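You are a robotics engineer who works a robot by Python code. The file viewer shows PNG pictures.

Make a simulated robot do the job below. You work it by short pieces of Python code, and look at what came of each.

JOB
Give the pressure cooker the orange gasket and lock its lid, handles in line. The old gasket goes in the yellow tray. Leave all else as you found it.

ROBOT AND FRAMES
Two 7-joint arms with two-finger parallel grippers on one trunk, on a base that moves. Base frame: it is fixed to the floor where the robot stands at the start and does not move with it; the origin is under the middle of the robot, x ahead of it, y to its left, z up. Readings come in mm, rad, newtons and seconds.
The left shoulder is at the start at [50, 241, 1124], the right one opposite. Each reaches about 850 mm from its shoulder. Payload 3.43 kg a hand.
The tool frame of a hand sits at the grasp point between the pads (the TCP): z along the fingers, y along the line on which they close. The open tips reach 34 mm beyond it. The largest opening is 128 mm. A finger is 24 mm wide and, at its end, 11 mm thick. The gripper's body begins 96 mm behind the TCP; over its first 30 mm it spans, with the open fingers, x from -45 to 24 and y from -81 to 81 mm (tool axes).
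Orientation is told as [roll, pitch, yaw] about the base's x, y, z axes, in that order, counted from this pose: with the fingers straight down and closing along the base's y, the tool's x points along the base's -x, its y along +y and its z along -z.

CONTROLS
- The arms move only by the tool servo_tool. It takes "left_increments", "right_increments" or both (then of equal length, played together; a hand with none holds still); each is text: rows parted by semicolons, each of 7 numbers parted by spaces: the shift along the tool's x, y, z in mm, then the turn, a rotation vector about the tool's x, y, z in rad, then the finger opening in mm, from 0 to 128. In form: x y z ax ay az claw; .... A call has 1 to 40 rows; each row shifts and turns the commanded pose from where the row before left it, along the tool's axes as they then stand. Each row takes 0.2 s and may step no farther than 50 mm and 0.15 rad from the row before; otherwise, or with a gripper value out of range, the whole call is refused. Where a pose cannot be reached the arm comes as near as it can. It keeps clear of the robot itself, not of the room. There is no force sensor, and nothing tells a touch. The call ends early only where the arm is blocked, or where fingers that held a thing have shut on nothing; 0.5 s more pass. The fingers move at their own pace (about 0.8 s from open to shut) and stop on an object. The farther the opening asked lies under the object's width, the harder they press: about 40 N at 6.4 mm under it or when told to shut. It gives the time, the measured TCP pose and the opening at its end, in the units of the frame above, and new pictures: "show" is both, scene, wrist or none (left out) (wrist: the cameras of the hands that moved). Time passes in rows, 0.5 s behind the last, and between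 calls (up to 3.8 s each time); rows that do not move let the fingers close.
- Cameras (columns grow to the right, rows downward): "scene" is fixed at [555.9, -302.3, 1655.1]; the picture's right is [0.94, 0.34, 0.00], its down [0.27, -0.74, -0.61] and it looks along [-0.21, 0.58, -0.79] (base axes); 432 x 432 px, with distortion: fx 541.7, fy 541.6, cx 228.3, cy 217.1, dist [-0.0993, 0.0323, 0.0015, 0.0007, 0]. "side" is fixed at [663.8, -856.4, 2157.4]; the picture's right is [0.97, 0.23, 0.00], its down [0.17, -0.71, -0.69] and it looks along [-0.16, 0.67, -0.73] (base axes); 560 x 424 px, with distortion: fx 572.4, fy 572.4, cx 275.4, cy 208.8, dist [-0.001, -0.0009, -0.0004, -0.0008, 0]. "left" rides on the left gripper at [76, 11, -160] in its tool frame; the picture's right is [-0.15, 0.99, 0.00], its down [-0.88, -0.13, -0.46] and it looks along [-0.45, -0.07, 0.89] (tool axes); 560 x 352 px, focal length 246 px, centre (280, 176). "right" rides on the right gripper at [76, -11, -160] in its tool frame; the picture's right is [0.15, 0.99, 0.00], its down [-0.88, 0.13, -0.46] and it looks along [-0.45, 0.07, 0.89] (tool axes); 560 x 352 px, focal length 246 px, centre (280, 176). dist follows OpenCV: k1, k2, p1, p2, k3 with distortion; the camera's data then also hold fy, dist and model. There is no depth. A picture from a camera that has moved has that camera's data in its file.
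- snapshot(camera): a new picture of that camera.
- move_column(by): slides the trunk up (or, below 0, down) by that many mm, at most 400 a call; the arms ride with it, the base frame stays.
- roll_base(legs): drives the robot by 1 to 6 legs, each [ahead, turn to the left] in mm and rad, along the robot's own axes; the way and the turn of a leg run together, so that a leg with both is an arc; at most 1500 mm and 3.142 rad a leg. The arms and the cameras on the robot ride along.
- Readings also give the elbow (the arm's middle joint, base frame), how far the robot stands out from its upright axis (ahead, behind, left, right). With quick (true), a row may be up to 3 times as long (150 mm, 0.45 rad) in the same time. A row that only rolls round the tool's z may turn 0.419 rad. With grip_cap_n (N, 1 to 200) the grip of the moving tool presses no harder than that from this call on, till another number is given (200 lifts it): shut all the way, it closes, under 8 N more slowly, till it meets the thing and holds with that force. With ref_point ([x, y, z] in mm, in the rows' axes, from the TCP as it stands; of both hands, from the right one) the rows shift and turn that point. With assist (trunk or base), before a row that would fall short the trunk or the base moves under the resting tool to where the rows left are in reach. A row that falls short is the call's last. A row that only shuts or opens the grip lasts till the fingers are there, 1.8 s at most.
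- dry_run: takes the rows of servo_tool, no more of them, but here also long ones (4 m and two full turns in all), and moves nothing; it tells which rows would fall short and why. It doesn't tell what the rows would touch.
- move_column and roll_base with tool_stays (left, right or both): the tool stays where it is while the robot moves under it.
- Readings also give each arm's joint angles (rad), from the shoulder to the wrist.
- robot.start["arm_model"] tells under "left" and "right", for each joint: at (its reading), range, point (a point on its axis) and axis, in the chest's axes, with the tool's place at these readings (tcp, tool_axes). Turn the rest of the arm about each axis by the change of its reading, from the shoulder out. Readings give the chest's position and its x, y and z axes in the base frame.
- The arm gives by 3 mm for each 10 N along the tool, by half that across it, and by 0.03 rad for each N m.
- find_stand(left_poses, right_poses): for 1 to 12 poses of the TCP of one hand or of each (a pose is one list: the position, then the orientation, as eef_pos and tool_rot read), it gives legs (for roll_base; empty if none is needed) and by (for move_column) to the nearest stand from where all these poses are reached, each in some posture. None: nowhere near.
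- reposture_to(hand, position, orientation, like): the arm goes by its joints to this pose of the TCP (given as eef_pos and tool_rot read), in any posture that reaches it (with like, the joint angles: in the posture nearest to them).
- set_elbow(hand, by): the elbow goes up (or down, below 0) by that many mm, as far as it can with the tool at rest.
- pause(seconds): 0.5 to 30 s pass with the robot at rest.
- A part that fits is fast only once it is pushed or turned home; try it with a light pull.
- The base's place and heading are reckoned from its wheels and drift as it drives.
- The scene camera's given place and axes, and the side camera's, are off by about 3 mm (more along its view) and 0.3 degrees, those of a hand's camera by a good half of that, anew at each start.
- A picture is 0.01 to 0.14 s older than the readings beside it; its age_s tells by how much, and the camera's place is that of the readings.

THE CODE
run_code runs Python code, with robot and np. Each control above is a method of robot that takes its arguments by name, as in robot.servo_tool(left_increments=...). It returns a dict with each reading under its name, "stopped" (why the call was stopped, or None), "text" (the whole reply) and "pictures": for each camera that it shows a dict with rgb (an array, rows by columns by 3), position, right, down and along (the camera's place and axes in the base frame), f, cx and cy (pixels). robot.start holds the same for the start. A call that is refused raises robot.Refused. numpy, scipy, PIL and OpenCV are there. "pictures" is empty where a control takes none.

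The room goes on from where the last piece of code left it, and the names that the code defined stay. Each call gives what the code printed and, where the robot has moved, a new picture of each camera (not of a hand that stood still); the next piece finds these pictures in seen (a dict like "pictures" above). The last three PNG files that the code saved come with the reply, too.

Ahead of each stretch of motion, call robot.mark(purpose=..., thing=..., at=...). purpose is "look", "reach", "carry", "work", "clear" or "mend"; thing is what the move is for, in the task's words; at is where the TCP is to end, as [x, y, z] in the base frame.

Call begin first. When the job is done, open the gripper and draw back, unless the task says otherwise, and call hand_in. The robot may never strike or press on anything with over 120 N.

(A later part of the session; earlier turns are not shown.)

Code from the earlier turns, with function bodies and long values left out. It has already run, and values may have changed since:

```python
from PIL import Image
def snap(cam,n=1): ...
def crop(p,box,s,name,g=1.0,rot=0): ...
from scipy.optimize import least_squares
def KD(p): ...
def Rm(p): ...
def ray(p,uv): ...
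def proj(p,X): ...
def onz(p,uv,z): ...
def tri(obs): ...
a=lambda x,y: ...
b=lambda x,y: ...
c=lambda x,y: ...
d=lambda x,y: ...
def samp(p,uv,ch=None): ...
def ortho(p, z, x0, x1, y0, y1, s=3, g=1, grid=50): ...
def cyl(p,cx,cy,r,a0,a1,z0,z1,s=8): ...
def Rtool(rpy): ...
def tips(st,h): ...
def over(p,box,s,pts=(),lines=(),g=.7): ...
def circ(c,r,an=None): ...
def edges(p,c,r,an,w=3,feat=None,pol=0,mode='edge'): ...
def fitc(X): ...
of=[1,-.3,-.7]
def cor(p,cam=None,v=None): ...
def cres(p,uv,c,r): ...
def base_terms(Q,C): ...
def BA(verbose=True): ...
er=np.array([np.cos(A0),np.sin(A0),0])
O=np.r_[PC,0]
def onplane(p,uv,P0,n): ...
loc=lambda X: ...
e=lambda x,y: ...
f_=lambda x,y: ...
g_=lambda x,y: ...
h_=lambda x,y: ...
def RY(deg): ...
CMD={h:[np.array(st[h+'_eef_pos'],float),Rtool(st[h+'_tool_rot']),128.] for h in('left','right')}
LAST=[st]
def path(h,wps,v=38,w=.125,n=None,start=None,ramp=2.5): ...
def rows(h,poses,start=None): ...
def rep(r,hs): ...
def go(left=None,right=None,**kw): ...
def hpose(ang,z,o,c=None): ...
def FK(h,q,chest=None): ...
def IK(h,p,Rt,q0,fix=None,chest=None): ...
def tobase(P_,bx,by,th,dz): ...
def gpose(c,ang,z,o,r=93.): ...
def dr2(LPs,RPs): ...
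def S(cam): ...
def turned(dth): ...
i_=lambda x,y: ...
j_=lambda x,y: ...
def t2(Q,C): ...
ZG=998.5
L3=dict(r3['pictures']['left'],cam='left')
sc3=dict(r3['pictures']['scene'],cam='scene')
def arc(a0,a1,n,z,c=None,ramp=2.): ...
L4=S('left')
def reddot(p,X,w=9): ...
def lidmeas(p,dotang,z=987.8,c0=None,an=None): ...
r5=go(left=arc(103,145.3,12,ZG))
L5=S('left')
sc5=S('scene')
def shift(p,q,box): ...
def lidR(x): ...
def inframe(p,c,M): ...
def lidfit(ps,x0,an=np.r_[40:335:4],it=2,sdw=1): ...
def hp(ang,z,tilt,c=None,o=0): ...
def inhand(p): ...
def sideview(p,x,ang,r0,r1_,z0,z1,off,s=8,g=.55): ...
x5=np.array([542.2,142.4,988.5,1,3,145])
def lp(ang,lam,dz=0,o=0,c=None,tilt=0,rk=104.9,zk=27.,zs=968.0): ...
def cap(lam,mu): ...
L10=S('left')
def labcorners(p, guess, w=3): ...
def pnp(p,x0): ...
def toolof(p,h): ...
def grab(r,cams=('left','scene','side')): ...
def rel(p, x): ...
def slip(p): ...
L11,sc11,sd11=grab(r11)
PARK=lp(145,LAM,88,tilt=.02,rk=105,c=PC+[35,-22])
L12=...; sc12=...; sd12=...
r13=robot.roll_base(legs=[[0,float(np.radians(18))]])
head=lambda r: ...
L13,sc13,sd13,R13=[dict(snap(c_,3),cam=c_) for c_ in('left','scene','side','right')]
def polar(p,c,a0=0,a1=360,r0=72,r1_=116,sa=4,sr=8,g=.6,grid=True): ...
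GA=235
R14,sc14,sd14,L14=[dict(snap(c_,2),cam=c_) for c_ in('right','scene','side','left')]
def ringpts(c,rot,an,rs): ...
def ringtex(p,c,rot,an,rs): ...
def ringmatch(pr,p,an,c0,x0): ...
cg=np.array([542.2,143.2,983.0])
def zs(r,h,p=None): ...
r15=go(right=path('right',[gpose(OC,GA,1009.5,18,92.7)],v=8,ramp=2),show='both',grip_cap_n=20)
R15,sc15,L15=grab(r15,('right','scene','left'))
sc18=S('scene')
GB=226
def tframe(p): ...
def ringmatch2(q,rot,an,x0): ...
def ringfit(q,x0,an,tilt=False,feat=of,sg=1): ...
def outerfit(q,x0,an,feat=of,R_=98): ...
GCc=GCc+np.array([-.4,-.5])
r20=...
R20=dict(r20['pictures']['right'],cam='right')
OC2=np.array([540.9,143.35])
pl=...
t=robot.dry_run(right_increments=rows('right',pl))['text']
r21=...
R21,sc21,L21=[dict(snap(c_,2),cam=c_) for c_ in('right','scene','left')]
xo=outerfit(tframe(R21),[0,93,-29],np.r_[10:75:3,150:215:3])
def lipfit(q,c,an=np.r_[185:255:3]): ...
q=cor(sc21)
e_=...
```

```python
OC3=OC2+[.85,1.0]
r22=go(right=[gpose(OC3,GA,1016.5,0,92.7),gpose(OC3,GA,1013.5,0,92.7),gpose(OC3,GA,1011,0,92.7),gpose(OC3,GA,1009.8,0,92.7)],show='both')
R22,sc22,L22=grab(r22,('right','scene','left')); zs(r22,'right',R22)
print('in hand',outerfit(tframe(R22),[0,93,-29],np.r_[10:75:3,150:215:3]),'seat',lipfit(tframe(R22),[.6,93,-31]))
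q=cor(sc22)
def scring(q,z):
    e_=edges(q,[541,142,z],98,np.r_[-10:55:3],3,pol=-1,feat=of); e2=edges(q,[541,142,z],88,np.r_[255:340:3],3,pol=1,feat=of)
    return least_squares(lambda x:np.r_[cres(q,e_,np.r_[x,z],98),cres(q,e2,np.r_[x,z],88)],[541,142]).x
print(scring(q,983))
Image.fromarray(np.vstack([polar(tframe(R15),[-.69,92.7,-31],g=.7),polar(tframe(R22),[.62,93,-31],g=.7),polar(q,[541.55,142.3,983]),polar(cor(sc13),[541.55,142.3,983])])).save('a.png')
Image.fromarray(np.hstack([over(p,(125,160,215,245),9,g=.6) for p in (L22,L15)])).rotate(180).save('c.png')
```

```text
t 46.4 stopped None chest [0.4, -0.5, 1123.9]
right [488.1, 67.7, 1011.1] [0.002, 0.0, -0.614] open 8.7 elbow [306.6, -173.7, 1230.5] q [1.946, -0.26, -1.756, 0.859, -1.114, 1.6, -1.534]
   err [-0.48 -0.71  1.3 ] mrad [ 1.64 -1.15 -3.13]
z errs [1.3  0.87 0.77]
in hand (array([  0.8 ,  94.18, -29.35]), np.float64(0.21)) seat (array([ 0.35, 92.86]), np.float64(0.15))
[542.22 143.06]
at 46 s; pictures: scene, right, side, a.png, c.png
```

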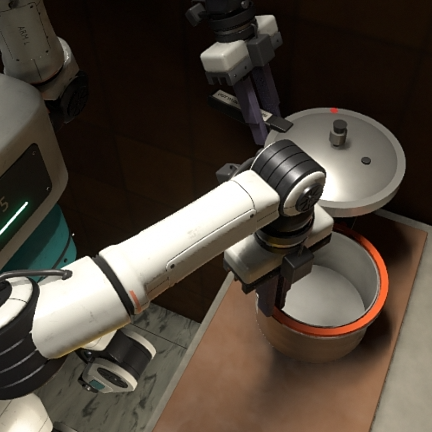

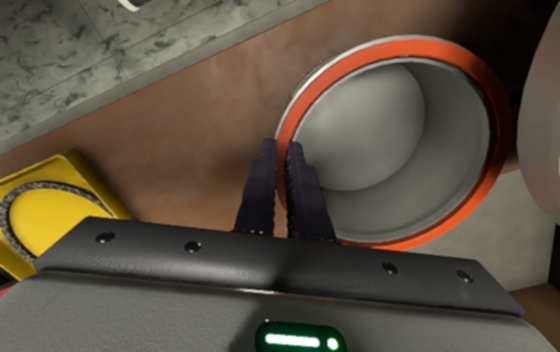

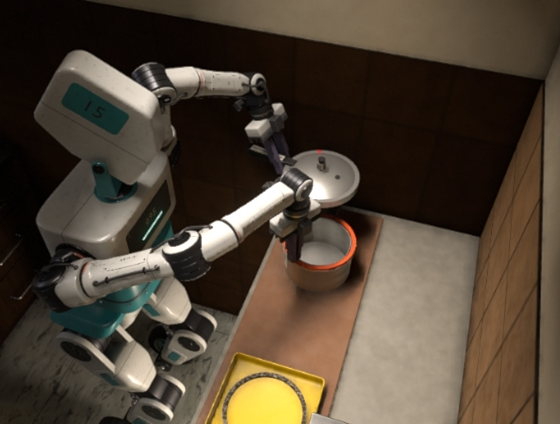

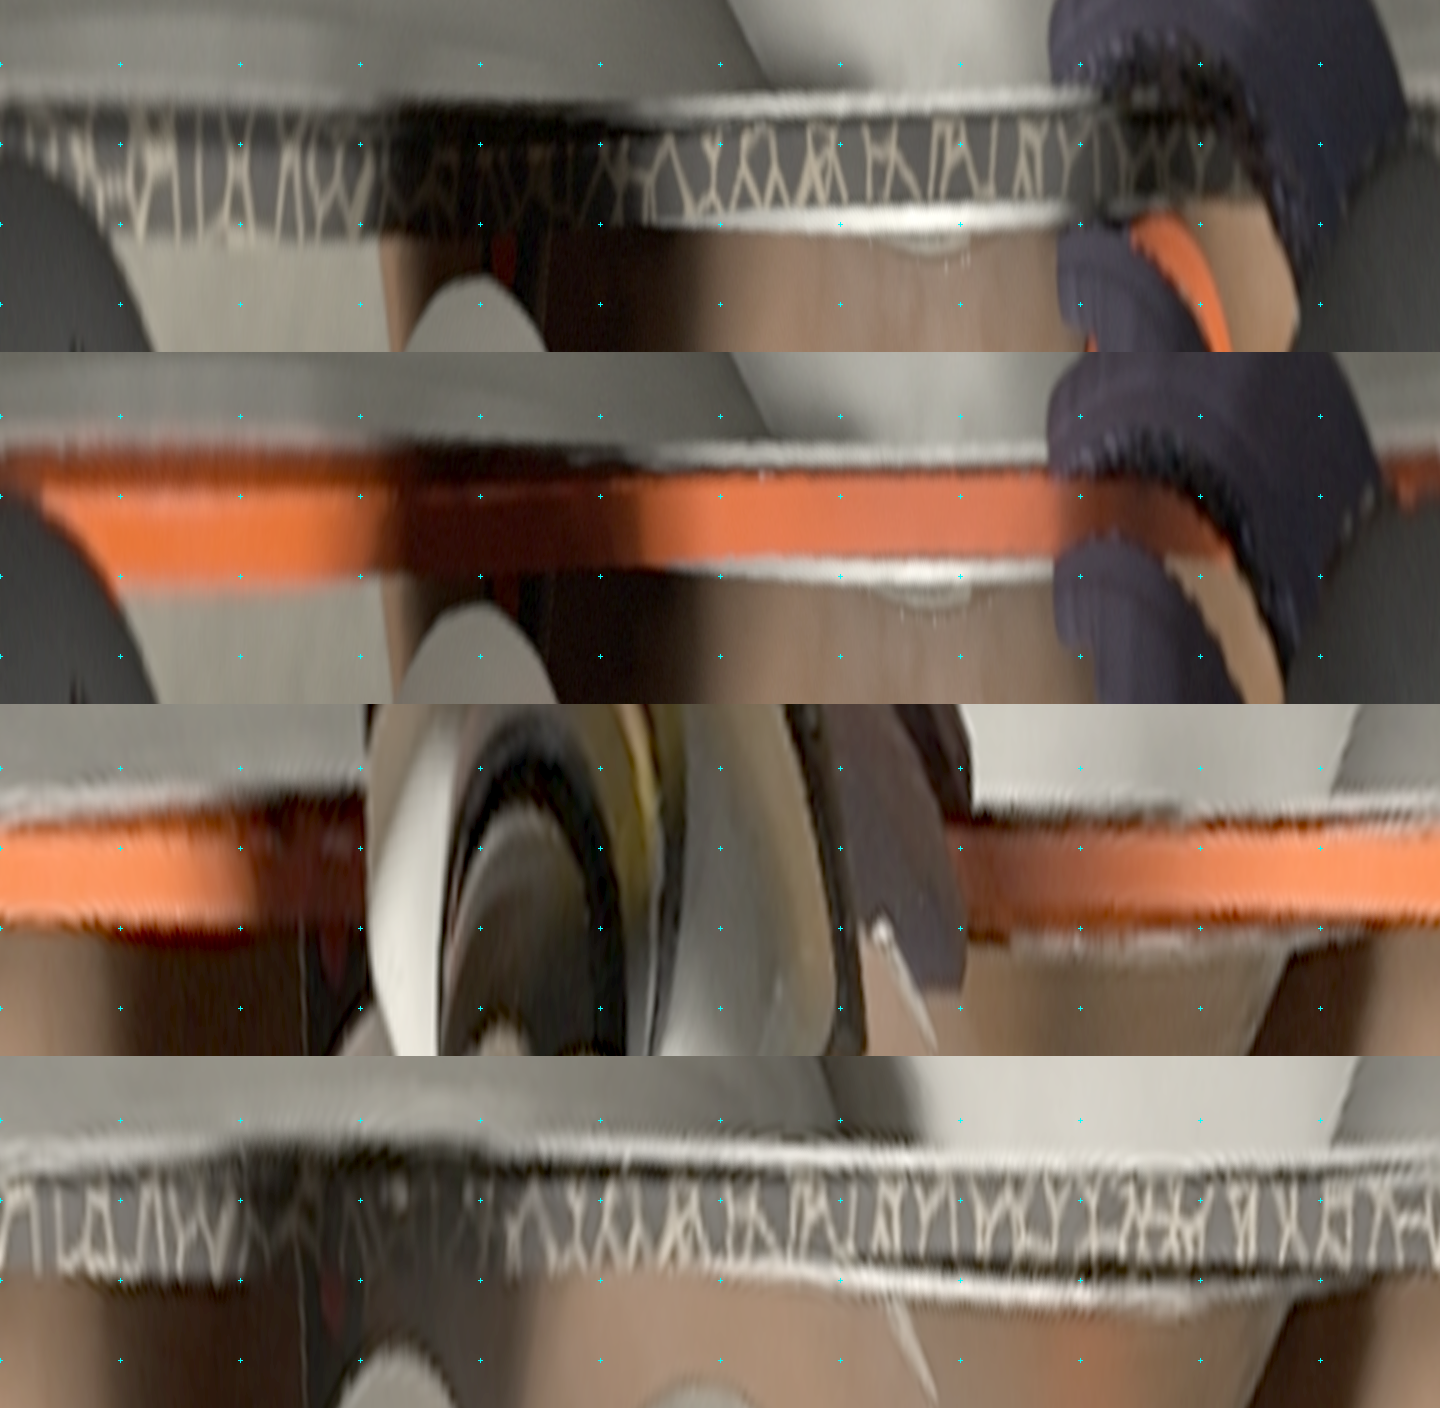

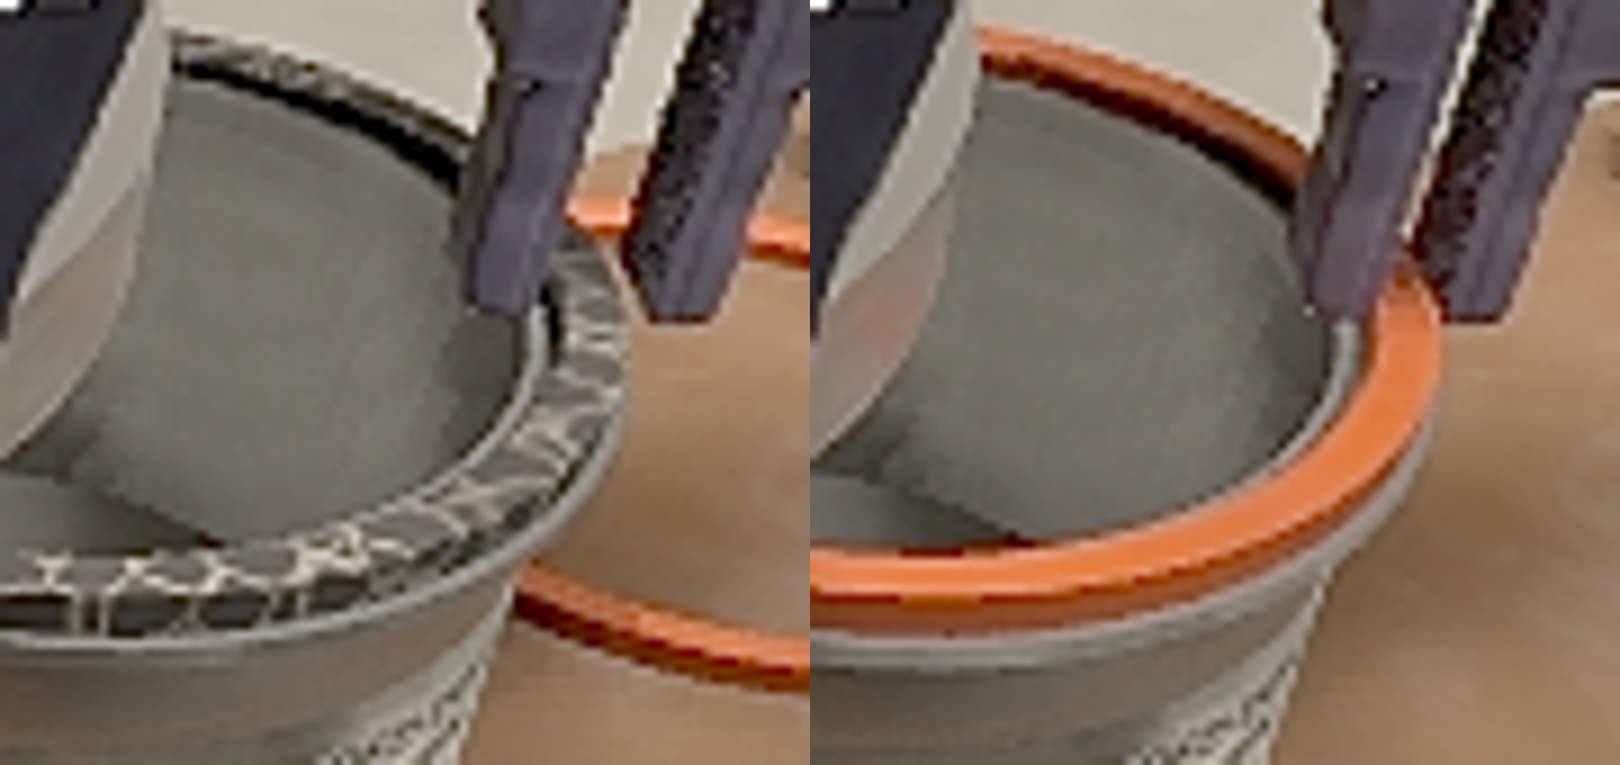

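```python
RP_=(np.array([405,-25,1095.]),RY(-30),60.)
robot.mark(purpose='clear',thing='orange gasket',at=RP_[0].tolist())
s0=gpose(OC3,GA,1009.8,18,92.7)
pl=[s0]+path('right',[gpose(OC3,GA,1032,18,92.7),gpose(OC3+[-18,-20],GA+1,1065,24,92.7),RP_],v=26,ramp=3,start=s0)
r23=go(right=pl,show='both')
R23,sc23,L23=grab(r23,('right','scene','left')); q=cor(sc23); print(scring(q,983))
Image.fromarray(np.vstack([polar(q,[541.55,142.3,983]),polar(cor(sc13),[541.55,142.3,983])])).save('a.png')
Image.fromarray(over(sc23,(245,210,395,370),7,g=.7)).save('b.png')
Image.fromarray(np.hstack([over(p,(135,160,225,245),9,g=.6) for p in (L23,L13)])).rotate(180).save('c.png')
x=slip(L23)
```

```text
t 49.4 stopped None chest [0.5, -0.6, 1123.7]
right [404.9, -26.0, 1095.7] [0.002, 0.001, -0.531] open 58.8 elbow [283.9, -298.7, 1296.0] q [2.154, 0.155, -1.641, 1.445, -1.0, 1.663, -1.414]
   err [-0.1 -1.   0.7] mrad [ 2.23 -0.14 -7.4 ]
[542.16 142.97]
hand cam lid [ 513.01  292.47 1078.34   -9.25  -14.7   162.92] slip mrad [ 0.79 -0.56  0.42] res 0.4
at 49 s; pictures: scene, right, side, a.png, b.png, c.png
```

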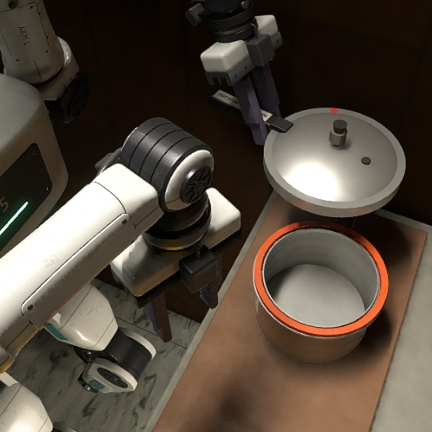

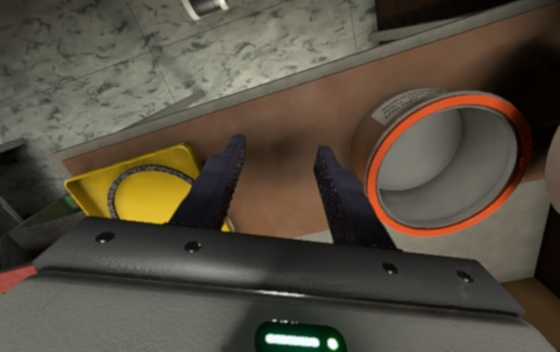

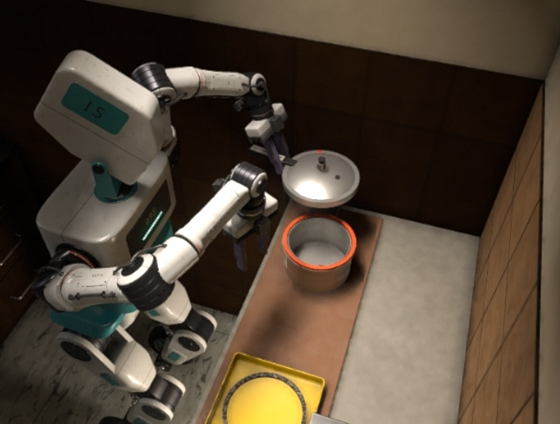

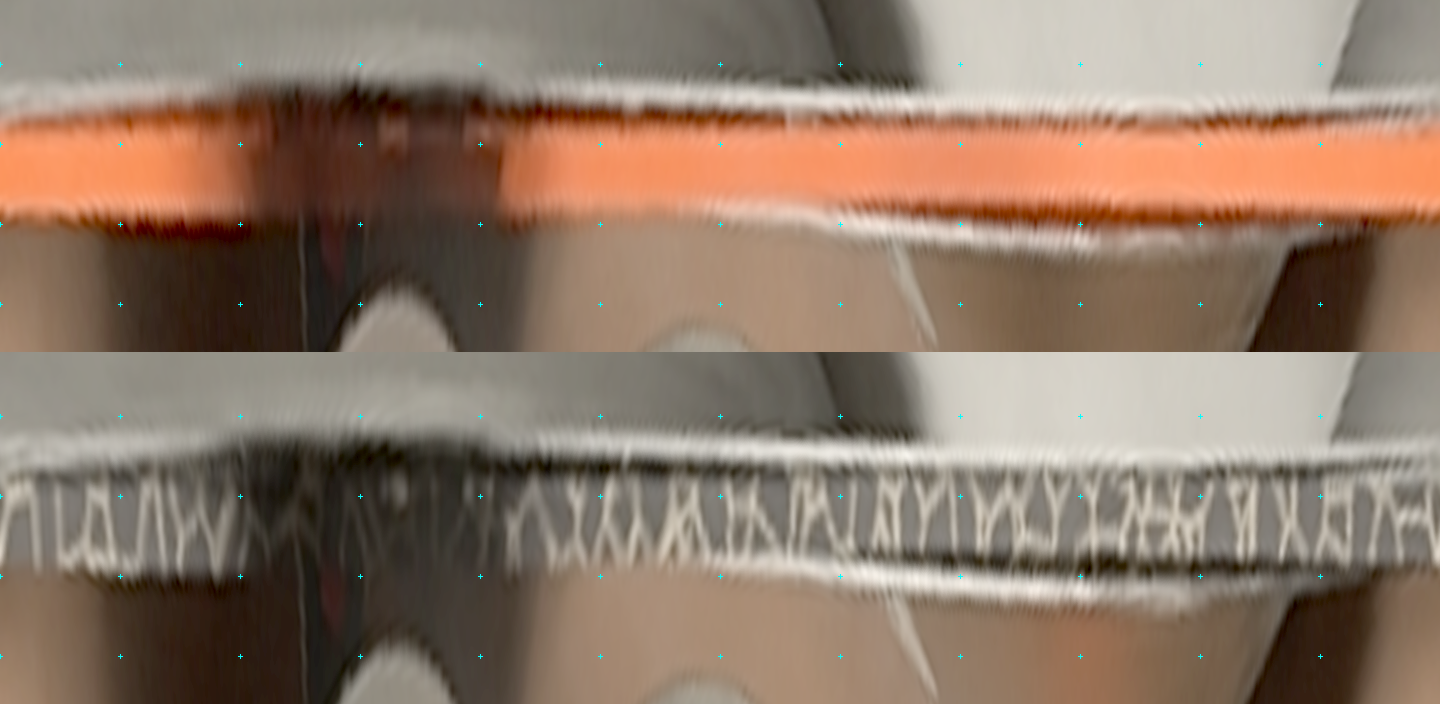

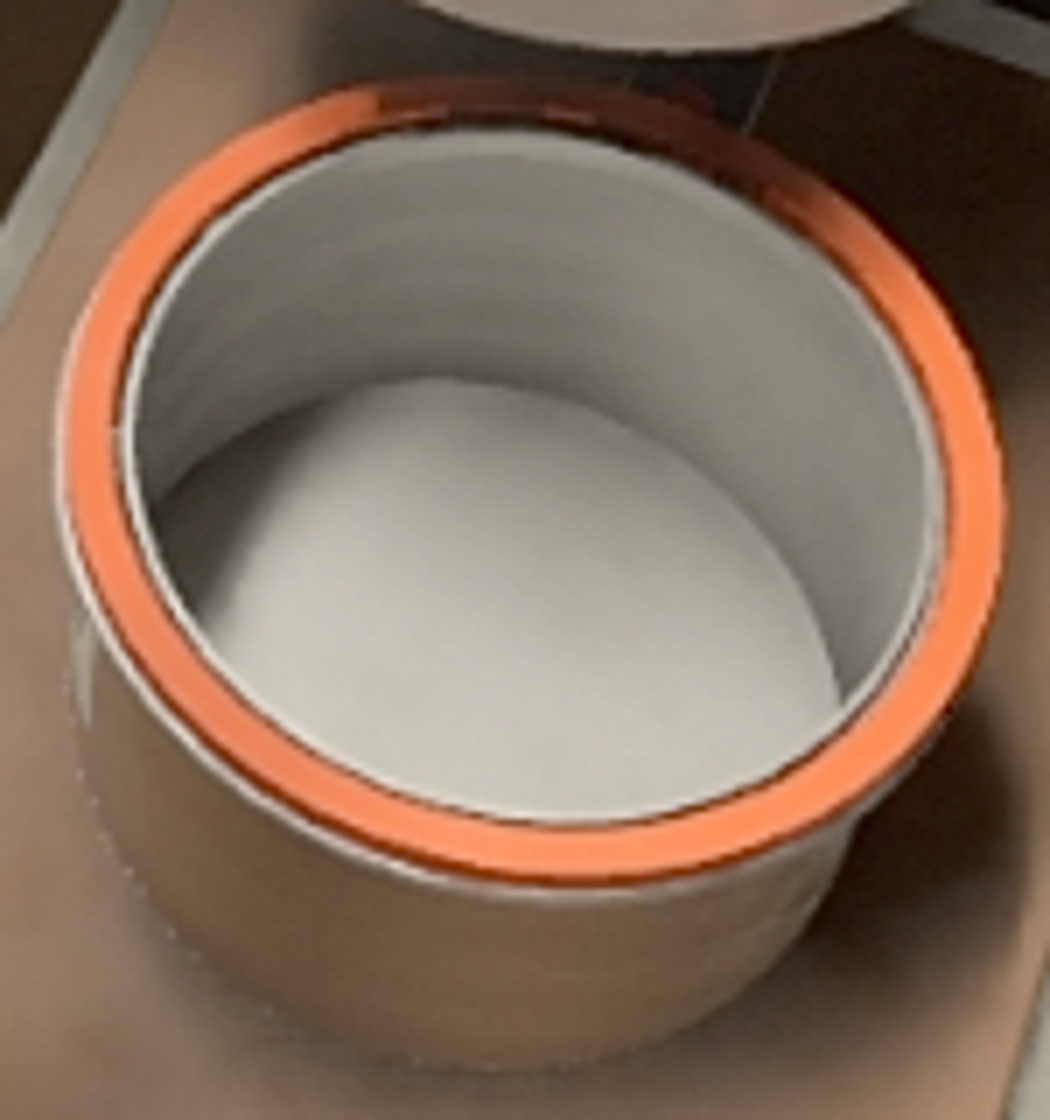

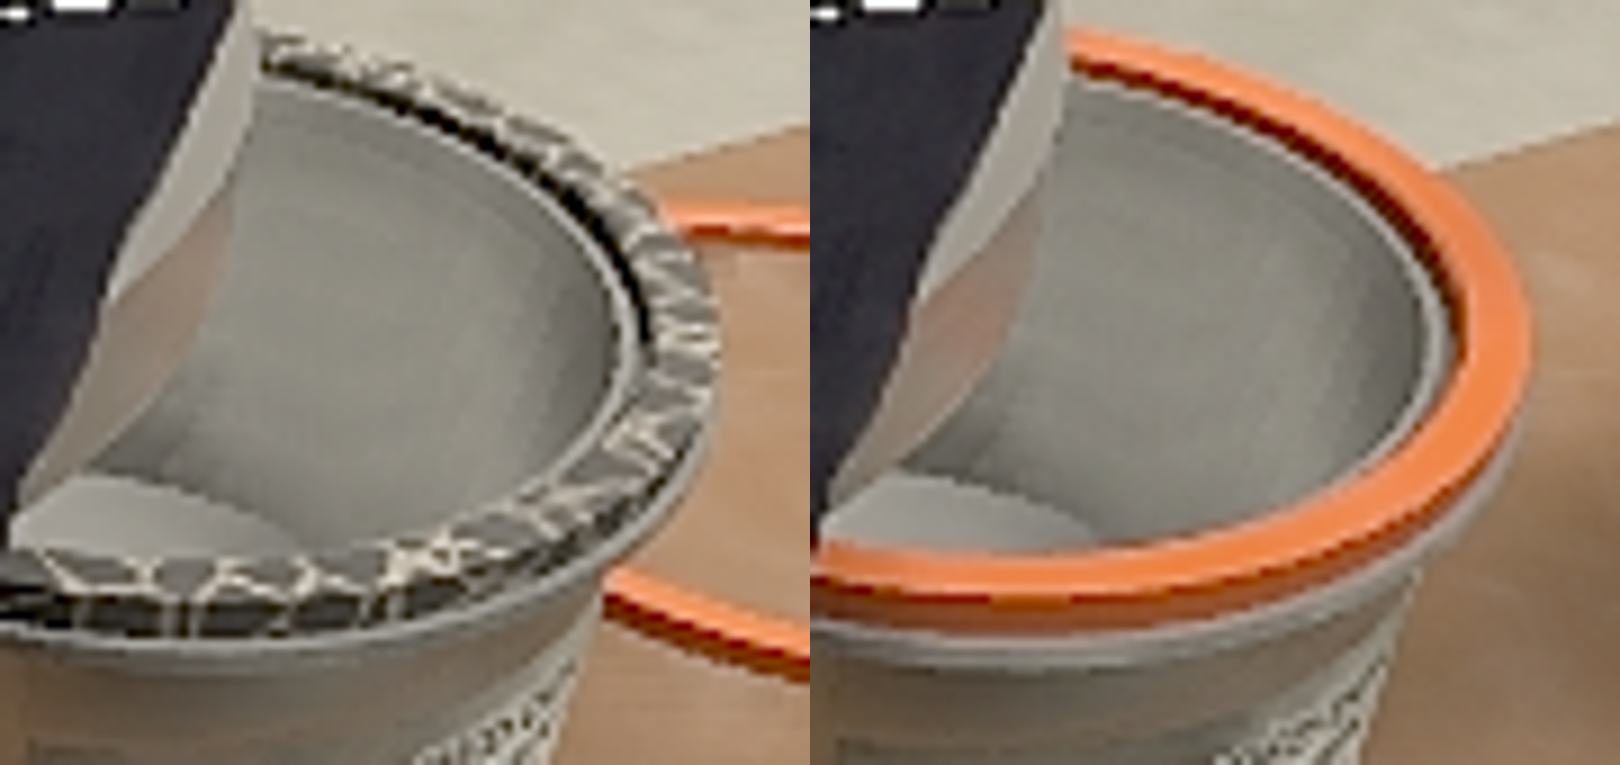

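```python
robot.mark(purpose='carry',thing='pressure cooker lid',at=PARK[0].tolist())
r24=robot.roll_base(legs=[[0,float(np.radians(-18.3))]]); LAST[0]=r24
turned(head(r24)-head(r13)); rep(r24,['left','right']); print(np.degrees(head(r24)))
L24,sc24,sd24=grab(r24); x=slip(L24); print(lidfit([sc24,sd24],x),lidfit([sc12,sd12],slip(L12))); print(CMD['left'][0]-PARK[0])
```

```text
t 51.2 stopped None chest [0.7, -0.8, 1123.7]
left [476.2, 190.2, 1076.1] [-0.001, -0.403, -0.622] open 29.9 elbow [175.3, 82.7, 1412.7] q [2.925, -0.356, 2.264, 2.208, 0.892, 1.035, 1.649]
   err [ 0.55  0.76 -0.01] mrad [-0.18  1.33 -3.74]
right [376.0, -152.4, 1095.0] [-0.002, 0.004, -0.849] open 58.8 elbow [174.6, -370.3, 1295.3] q [2.152, 0.154, -1.641, 1.445, -1.002, 1.665, -1.414]
   err [-0.4  -0.82 -0.  ] mrad [ 1.67  4.15 -4.22]
-24.130037026728413
hand cam lid [ 579.39  117.78 1077.5   -12.76  -10.56  144.63] slip mrad [ 1.12 -0.39  0.81] res 0.4
hand cam lid [ 578.03  121.4  1078.2   -13.03  -14.85  144.93] slip mrad [ 0.7  -0.86  0.45] res 0.4
(array([ 578.68,  117.47, 1078.19,  -10.58,   -9.78,  144.42]), np.float64(0.23)) (array([ 577.89,  122.09, 1079.58,  -12.19,  -13.97,  144.79]), np.float64(0.24))
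[ 1.49 -3.7  -0.  ]
at 51 s; pictures: scene, right, left, side
```

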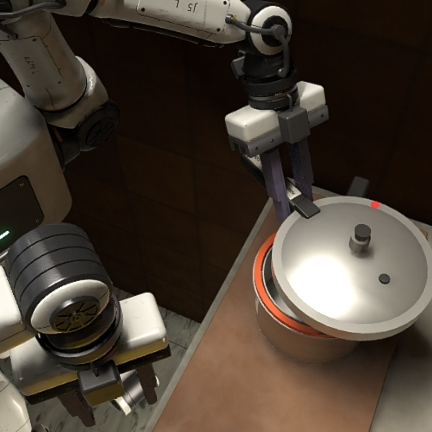

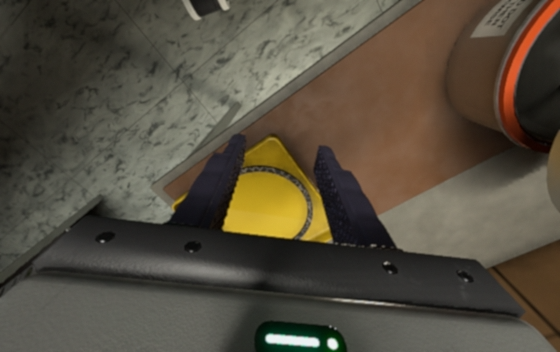

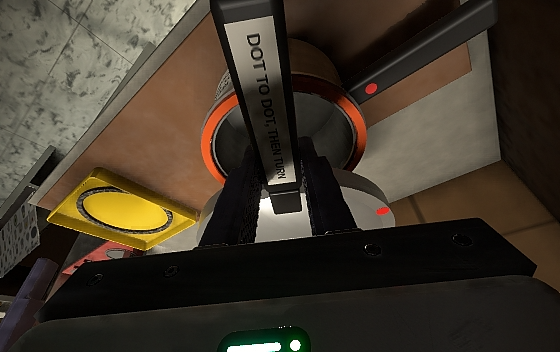

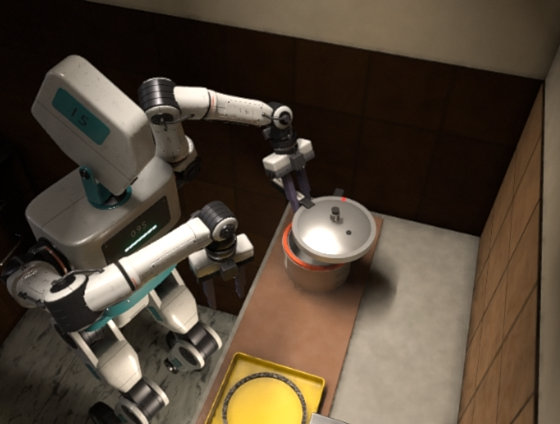

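```python
def lidto(x,xt,o=0,base=None):
    x=np.array(x,float); xt=np.array(xt,float); T=lidR(xt)@lidR(x).T; p,M,_=base or CMD['left']
    return (xt[:3]+T@(p-x[:3]),T@M,o)
x24=np.array([578.7,117.5,1078.2,-10.6,-9.8,144.45]); LT=np.array([541.7,142.5,988.5,0,0,144.6])
pl=path('left',[lidto(x24,LT+[4,-3,50,-3,-3,0]),lidto(x24,LT+[0,0,22,0,0,0])],v=16,ramp=2.5)
t=robot.dry_run(left_increments=rows('left',pl+[lidto(x24,LT-[0,0,4,0,0,0])]))['text']; print(t,len(pl))
if 'every row' in t:
    robot.mark(purpose='carry',thing='pressure cooker lid',at=lidto(x24,LT)[0].tolist())
    r25=go(left=pl,show='both'); L25,sc25,sd25=grab(r25); x=slip(L25); x25=lidfit([sc25,sd25],x); print(x25)
    for p in (L5,L10,L11,L12,L24,L25):
        q=cor(p); print(onz(q,reddot(q,O+er*119+[0,0,958],12),958))
```

```text
every row is in reach 8
t 53.4 stopped None chest [0.6, -0.6, 1123.9]
left [437.5, 216.2, 1009.9] [-0.001, -0.387, -0.617] open 29.9 elbow [207.3, 85.4, 1403.2] q [2.822, -0.314, 2.176, 2.421, 1.079, 0.922, 1.307]
   err [-0.95  2.01 -0.28] mrad [-1.52  4.56 -1.32]
hand cam lid [ 541.07  142.78 1009.28   -3.13    0.65  144.81] slip mrad [1.46 0.12 1.12] res 0.4
(array([ 541.5 ,  143.54, 1009.43,   -2.2 ,   -0.16,  144.75]), np.float64(0.18))
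[555.54 258.68 958.  ]
[553.66 259.7  958.  ]
[556.73 259.74 958.  ]
[553.32 260.48 958.  ]
[554.23 261.07 958.  ]
[554.68 259.57 958.  ]
at 53 s; pictures: scene, left, side
```

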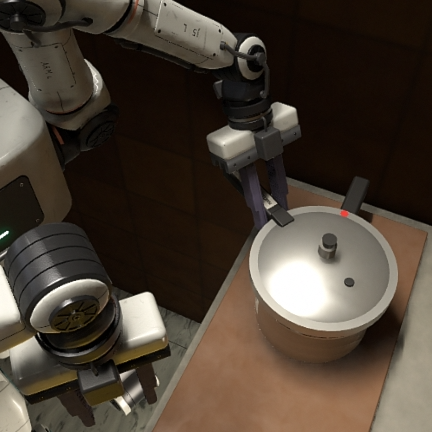

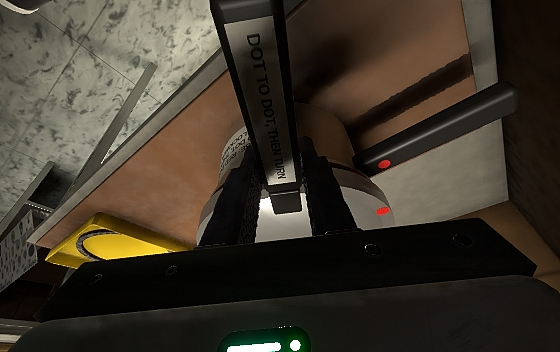

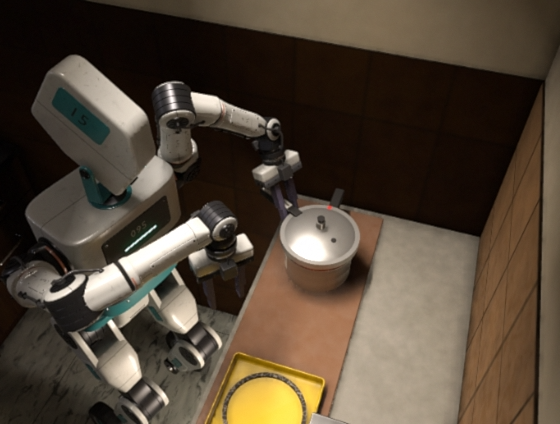

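```python
x25=x25[0]; B25=list(CMD['left'])
pl=path('left',[lidto(x25,LT+[0,0,15,0,0,0]),lidto(x25,LT+[0,0,-1,0,0,0])],v=5,ramp=2)
r26=go(left=pl,show='both'); L26,sc26,sd26=grab(r26); x=slip(L26); x26=lidfit([sc26,sd26],x); print(x26); zs(r26,'left',L26)
print('pot handle',shift(sc5,sc26,(340,170,375,200)))
for p in (L10,L26): print(reddot(cor(p),O+er*119+[0,0,958],12))
```

```text
t 55.3 stopped None chest [0.5, -0.4, 1123.6]
left [437.2, 216.1, 988.3] [0.0, -0.385, -0.623] open 29.9 elbow [219.2, 91.7, 1404.5] q [2.801, -0.265, 2.215, 2.445, 1.141, 0.853, 1.239]
   err [-1.64  2.68 -0.12] mrad [-1.78  5.5  -4.24]
hand cam lid [542.8  142.32 989.64  -3.17  -0.18 144.8 ] slip mrad [2.19 2.28 3.6 ] res 0.3
(array([541.05, 142.88, 989.16,   0.03,   1.89, 144.64]), np.float64(0.19))
z errs [-0.12  0.01  0.82]
pot handle (array([0.56, 0.1 ]), 0.998)
[391.25 179.05]
[391.56 178.92]
at 55 s; pictures: scene, left, side
```

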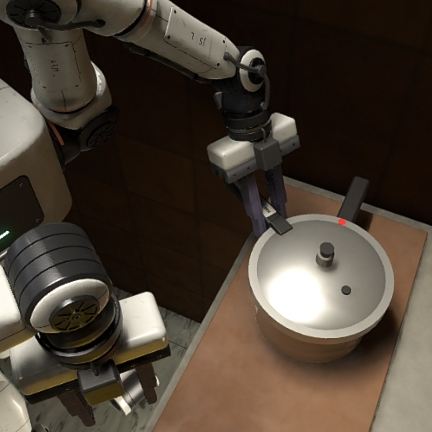

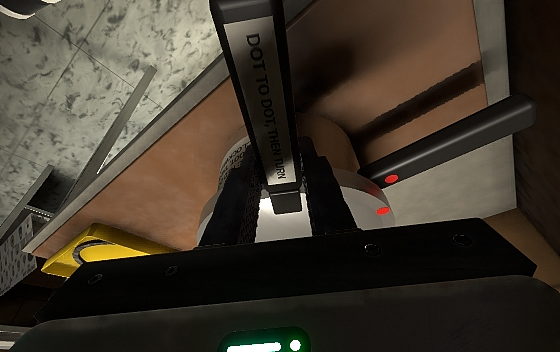

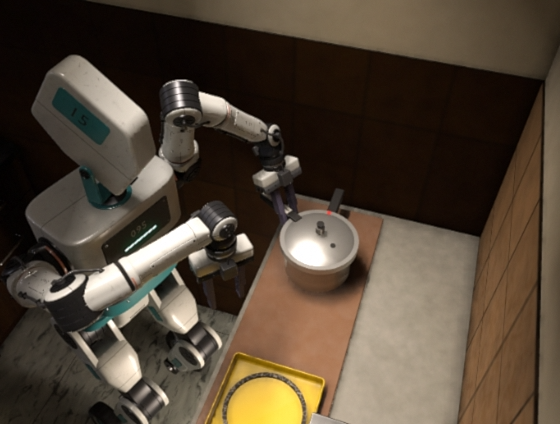

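```python
PC=np.array([542.6,141.8])
robot.mark(purpose='reach',thing='lid handle',at=hpose(144.8,ZG,38)[0].tolist())
s0=(CMD['left'][0],CMD['left'][1],38.)
pl=[s0]+path('left',[lp(144.8,15,2,38,rk=109),hpose(144.8,ZG,38)],v=6,w=.09,ramp=2,start=s0)+[hpose(144.8,ZG,0)]
t=robot.dry_run(left_increments=rows('left',pl+arc(144.8,82,14,ZG-1)))['text']; print(t)
if 'every row' in t:
    r27=go(left=pl,show='both',grip_cap_n=200); L27,sc27,sd27=grab(r27); x27=lidfit([sc27,sd27],x26[0]); print(x27); zs(r27,'left',L27)
    print(inhand(L27),inhand(L5),shift(L5,L27,(245,10,275,60)),shift(L5,L27,(268,195,305,225)))
```

```text
left hand would fall short: row 7 (row 7: the arm would meet the robot's body; short by 2.0 mm and 0.052 rad; another posture of the arm reaches the last pose; with assist the robot looks for a place from which the rows are in reach)
at 55 s; pictures: scene, side
```

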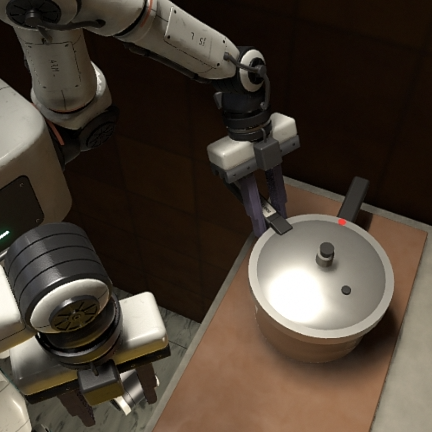

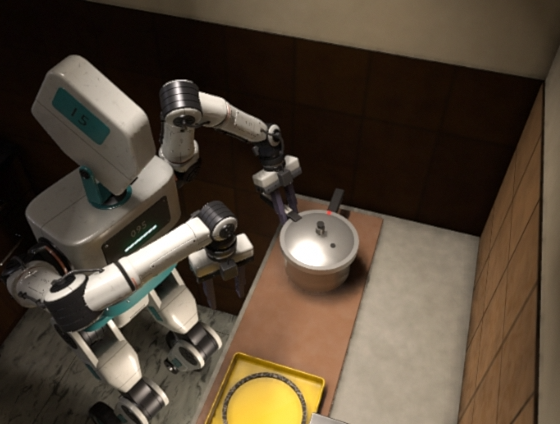

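```python
def arc2(a0,a1,n,z,tilt,c=None,ramp=2.):
    t=np.arange(n)+.5; vel=np.minimum(1,np.minimum(t,n-t)/ramp); s=np.cumsum(vel)/vel.sum()
    return [hp(a0+(a1-a0)*x,z,tilt,c) for x in s]
for RG in (123.,132.):
  for tl in (0,.05,.09):
    for w in (.09,.06):
        pl=[s0]+path('left',[lp(144.8,16,3,38,rk=110),hp(144.8,ZG,tl,o=38)],v=6,w=w,ramp=2,start=s0)+[hp(144.8,ZG,tl)]
        print(RG,tl,w,len(pl),robot.dry_run(left_increments=rows('left',pl+arc2(144.8,82,14,ZG-1,tl)))['text'][:130])
```

```text
123.0 0 0.09 9 left hand would fall short: row 7 (row 7: the arm would meet the robot's body; short by 2.0 mm and 0.052 rad; another posture of t
123.0 0 0.06 11 every row is in reach
123.0 0.05 0.09 8 every row is in reach
123.0 0.05 0.06 10 every row is in reach
123.0 0.09 0.09 8 every row is in reach
123.0 0.09 0.06 9 every row is in reach
132.0 0 0.09 9 left hand would fall short: row 7 (row 7: the arm would meet the robot's body; short by 1.0 mm and 0.052 rad; another posture of t
132.0 0 0.06 11 every row is in reach
132.0 0.05 0.09 8 every row is in reach
132.0 0.05 0.06 10 every row is in reach
132.0 0.09 0.09 8 every row is in reach
132.0 0.09 0.06 9 every row is in reach
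at 55 s; pictures: scene, side
```

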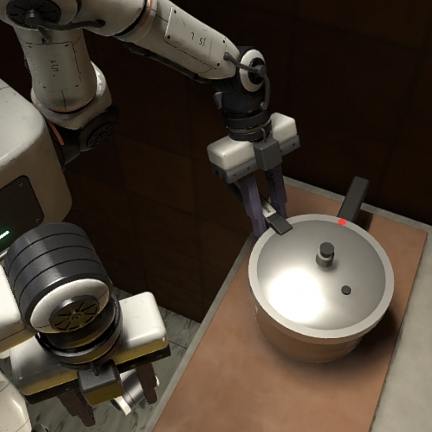

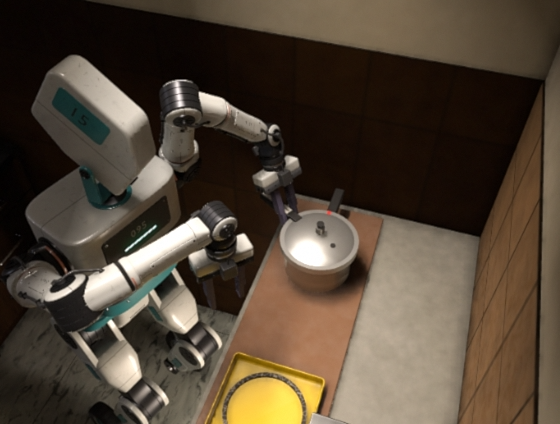

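```python
RG=123.; TL=.06
pl=[s0]+path('left',[lp(144.8,16,3,38,rk=110),hp(144.8,ZG+1.5,TL,o=38)],v=6,w=.075,ramp=2,start=s0)+[hp(144.8,ZG+1.5,TL)]
t=robot.dry_run(left_increments=rows('left',pl+arc2(144.8,82,14,ZG-.5,TL-.012)))['text']; print(t)
if 'every row' in t:
    robot.mark(purpose='reach',thing='lid handle',at=pl[-1][0].tolist())
    r27=go(left=pl,show='both',grip_cap_n=200); L27,sc27,sd27=grab(r27); x27=lidfit([sc27,sd27],x26[0]); print(x27); zs(r27,'left',L27)
    print('pot handle',shift(sc5,sc27,(340,170,375,200)))
    for p,rr,x in ((L5,r5,x5),(L27,r27,x27[0])):
        xx_,_=pnp(p,x); q=cor(p); print(xx_,lidR(xx_).T@(q['position']-xx_[:3]),lidR(x).T@(np.array(rr['left_eef_pos'])-x[:3]))
```

```text
every row is in reach
t 58.2 stopped None chest [0.2, -0.7, 1124.1]
left [442.0, 215.1, 999.2] [0.0, -0.06, -0.618] open 29.5 elbow [228.0, 68.2, 1393.2] q [2.737, -0.335, 2.334, 2.222, 0.717, 0.951, 1.777]
   err [ 0.69  1.85 -0.77] mrad [-0.    0.   -3.64]
(array([541.02, 142.92, 989.18,   1.11,   2.78, 144.39]), np.float64(0.2))
z errs [-0.77 -0.86  0.4 ]
pot handle (array([0.56, 0.11]), 0.998)
[543.71 141.6  989.36 -13.47   9.6  145.16] [200.12  -8.26 172.18] [121.89  -0.73  11.03]
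[542.83 142.86 987.91  20.55   4.96 144.52] [213.02 -12.74 165.11] [122.56  -1.02   9.67]
at 58 s; pictures: scene, left, side
```

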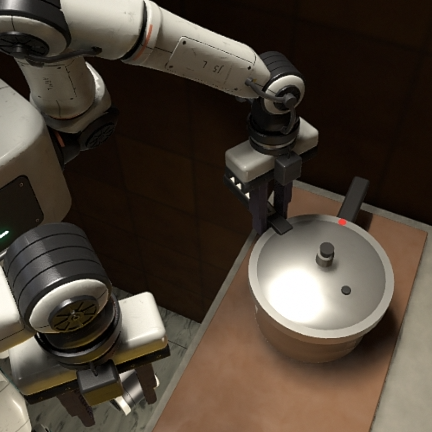

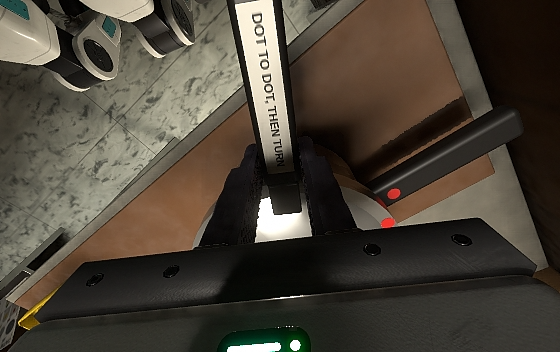

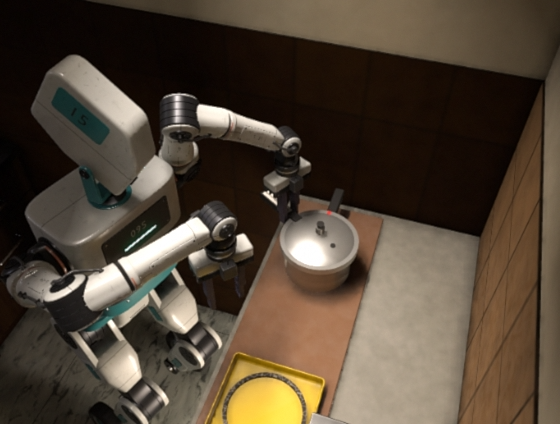

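```python
PC=np.array([542.6,141.1]); ZT=ZG-.2
robot.mark(purpose='work',thing='pressure cooker lid',at=hp(84.5,ZT,TL)[0].tolist())
r28=go(left=arc2(144.8,106,12,ZT,TL-.008),show='both'); L28,sc28,sd28=grab(r28); x28=lidfit([sc28,sd28],[541.5,142.5,988.5,0,0,106.3]); print(x28); zs(r28,'left',L28)
q=cor(L28); print('pot dot',onz(q,reddot(q,O+er*119+[0,0,958],12),958))
Image.fromarray(np.hstack([ortho(cor(p),959,470,640,200,400,4,.6) for p in (L4,L28)])).save('a.png')
```

```text
t 60.9 stopped None chest [0.0, 0.4, 1126.0]
left [506.8, 260.9, 998.9] [0.001, -0.058, -1.286] open 29.5 elbow [295.6, 115.9, 1380.6] q [2.599, -0.093, 2.267, 1.916, 0.625, 1.021, 1.136]
   err [-1.67  0.77  0.62] mrad [-5.49 -2.63  5.6 ]
(array([541.15, 142.92, 988.33,   0.15,  -0.06, 106.15]), np.float64(0.19))
z errs [0.62 2.48 0.22]
pot dot [552.11 258.77 958.  ]
at 61 s; pictures: scene, left, side, a.png
```

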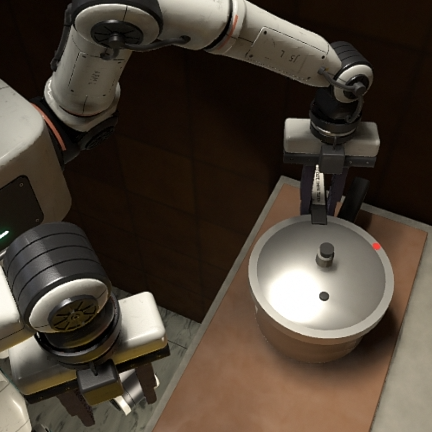

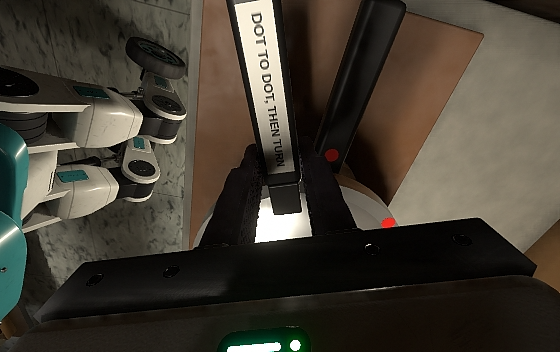

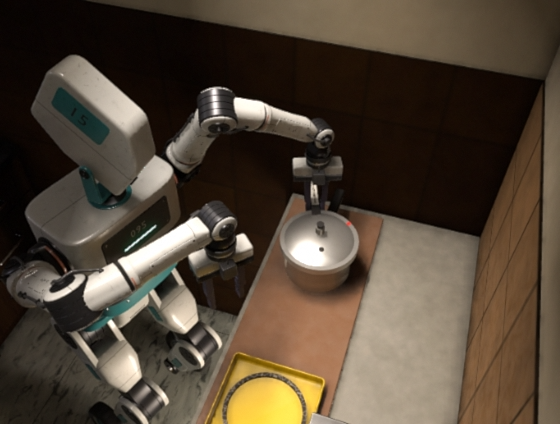

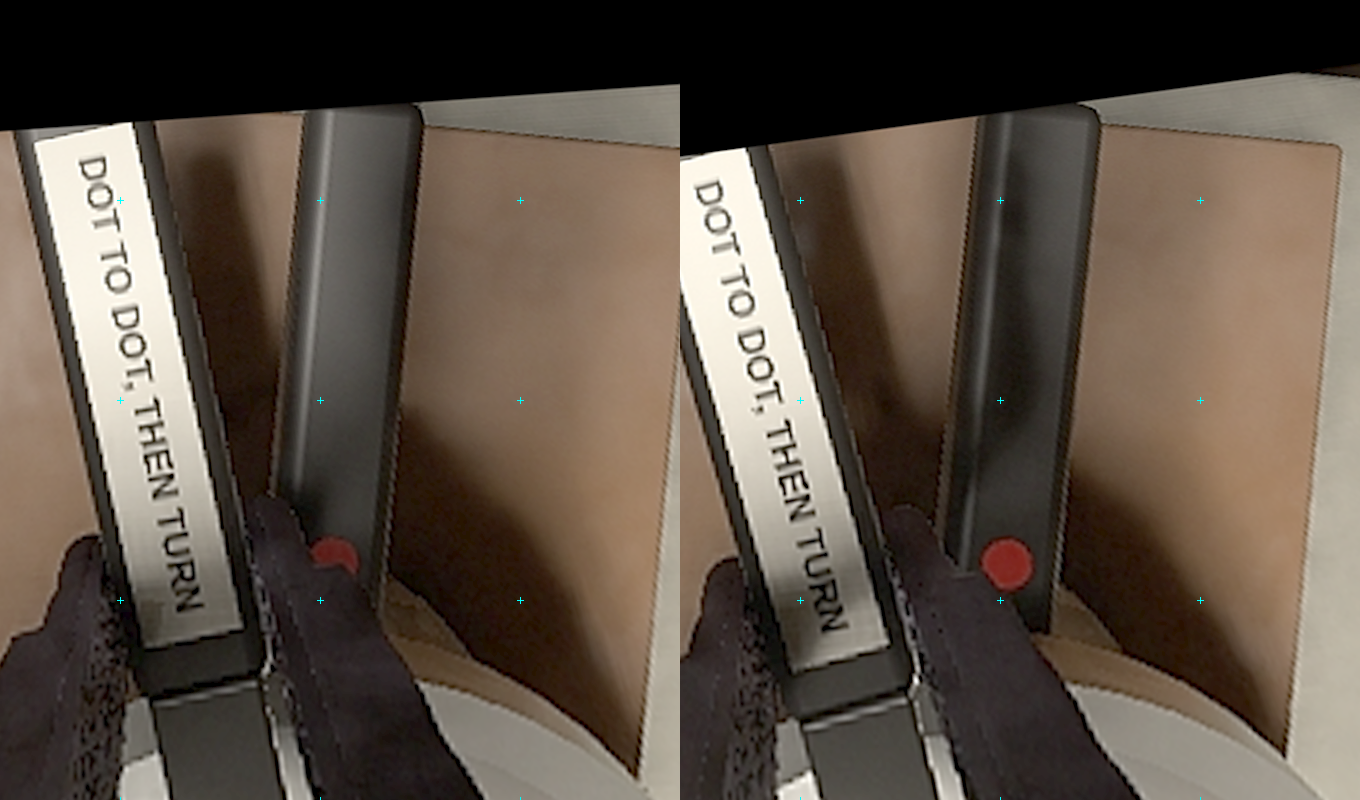

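```python
r29=go(left=arc2(106,84.1,8,ZT,TL-.005,c=PC+[.3,0]),show='both'); L29,sc29,sd29=grab(r29); x29=lidfit([sc29,sd29],[541.5,142.5,988.2,0,0,84.5]); print(x29); zs(r29,'left',L29)
Image.fromarray(np.hstack([over(p,(215,0,345,230),5,g=.45) for p in (L3,L29)])).save('a.png')
Image.fromarray(np.hstack([over(p,(315,155,385,240),10,g=.45) for p in (sc3,sc29)])).save('b.png')
```

```text
t 62.8 stopped None chest [-0.3, 0.1, 1125.7]
left [554.5, 265.9, 997.2] [0.001, -0.058, -1.674] open 29.5 elbow [330.4, 138.3, 1364.8] q [2.506, 0.005, 2.295, 1.691, 0.581, 1.1, 0.845]
   err [-1.13  1.58 -1.08] mrad [-3.09 -0.68 -0.17]
(array([541.25, 142.99, 987.82,  -0.51,  -0.75,  83.89]), np.float64(0.2))
z errs [-1.08  1.44 -0.13]
at 63 s; pictures: scene, left, side, a.png, b.png
```

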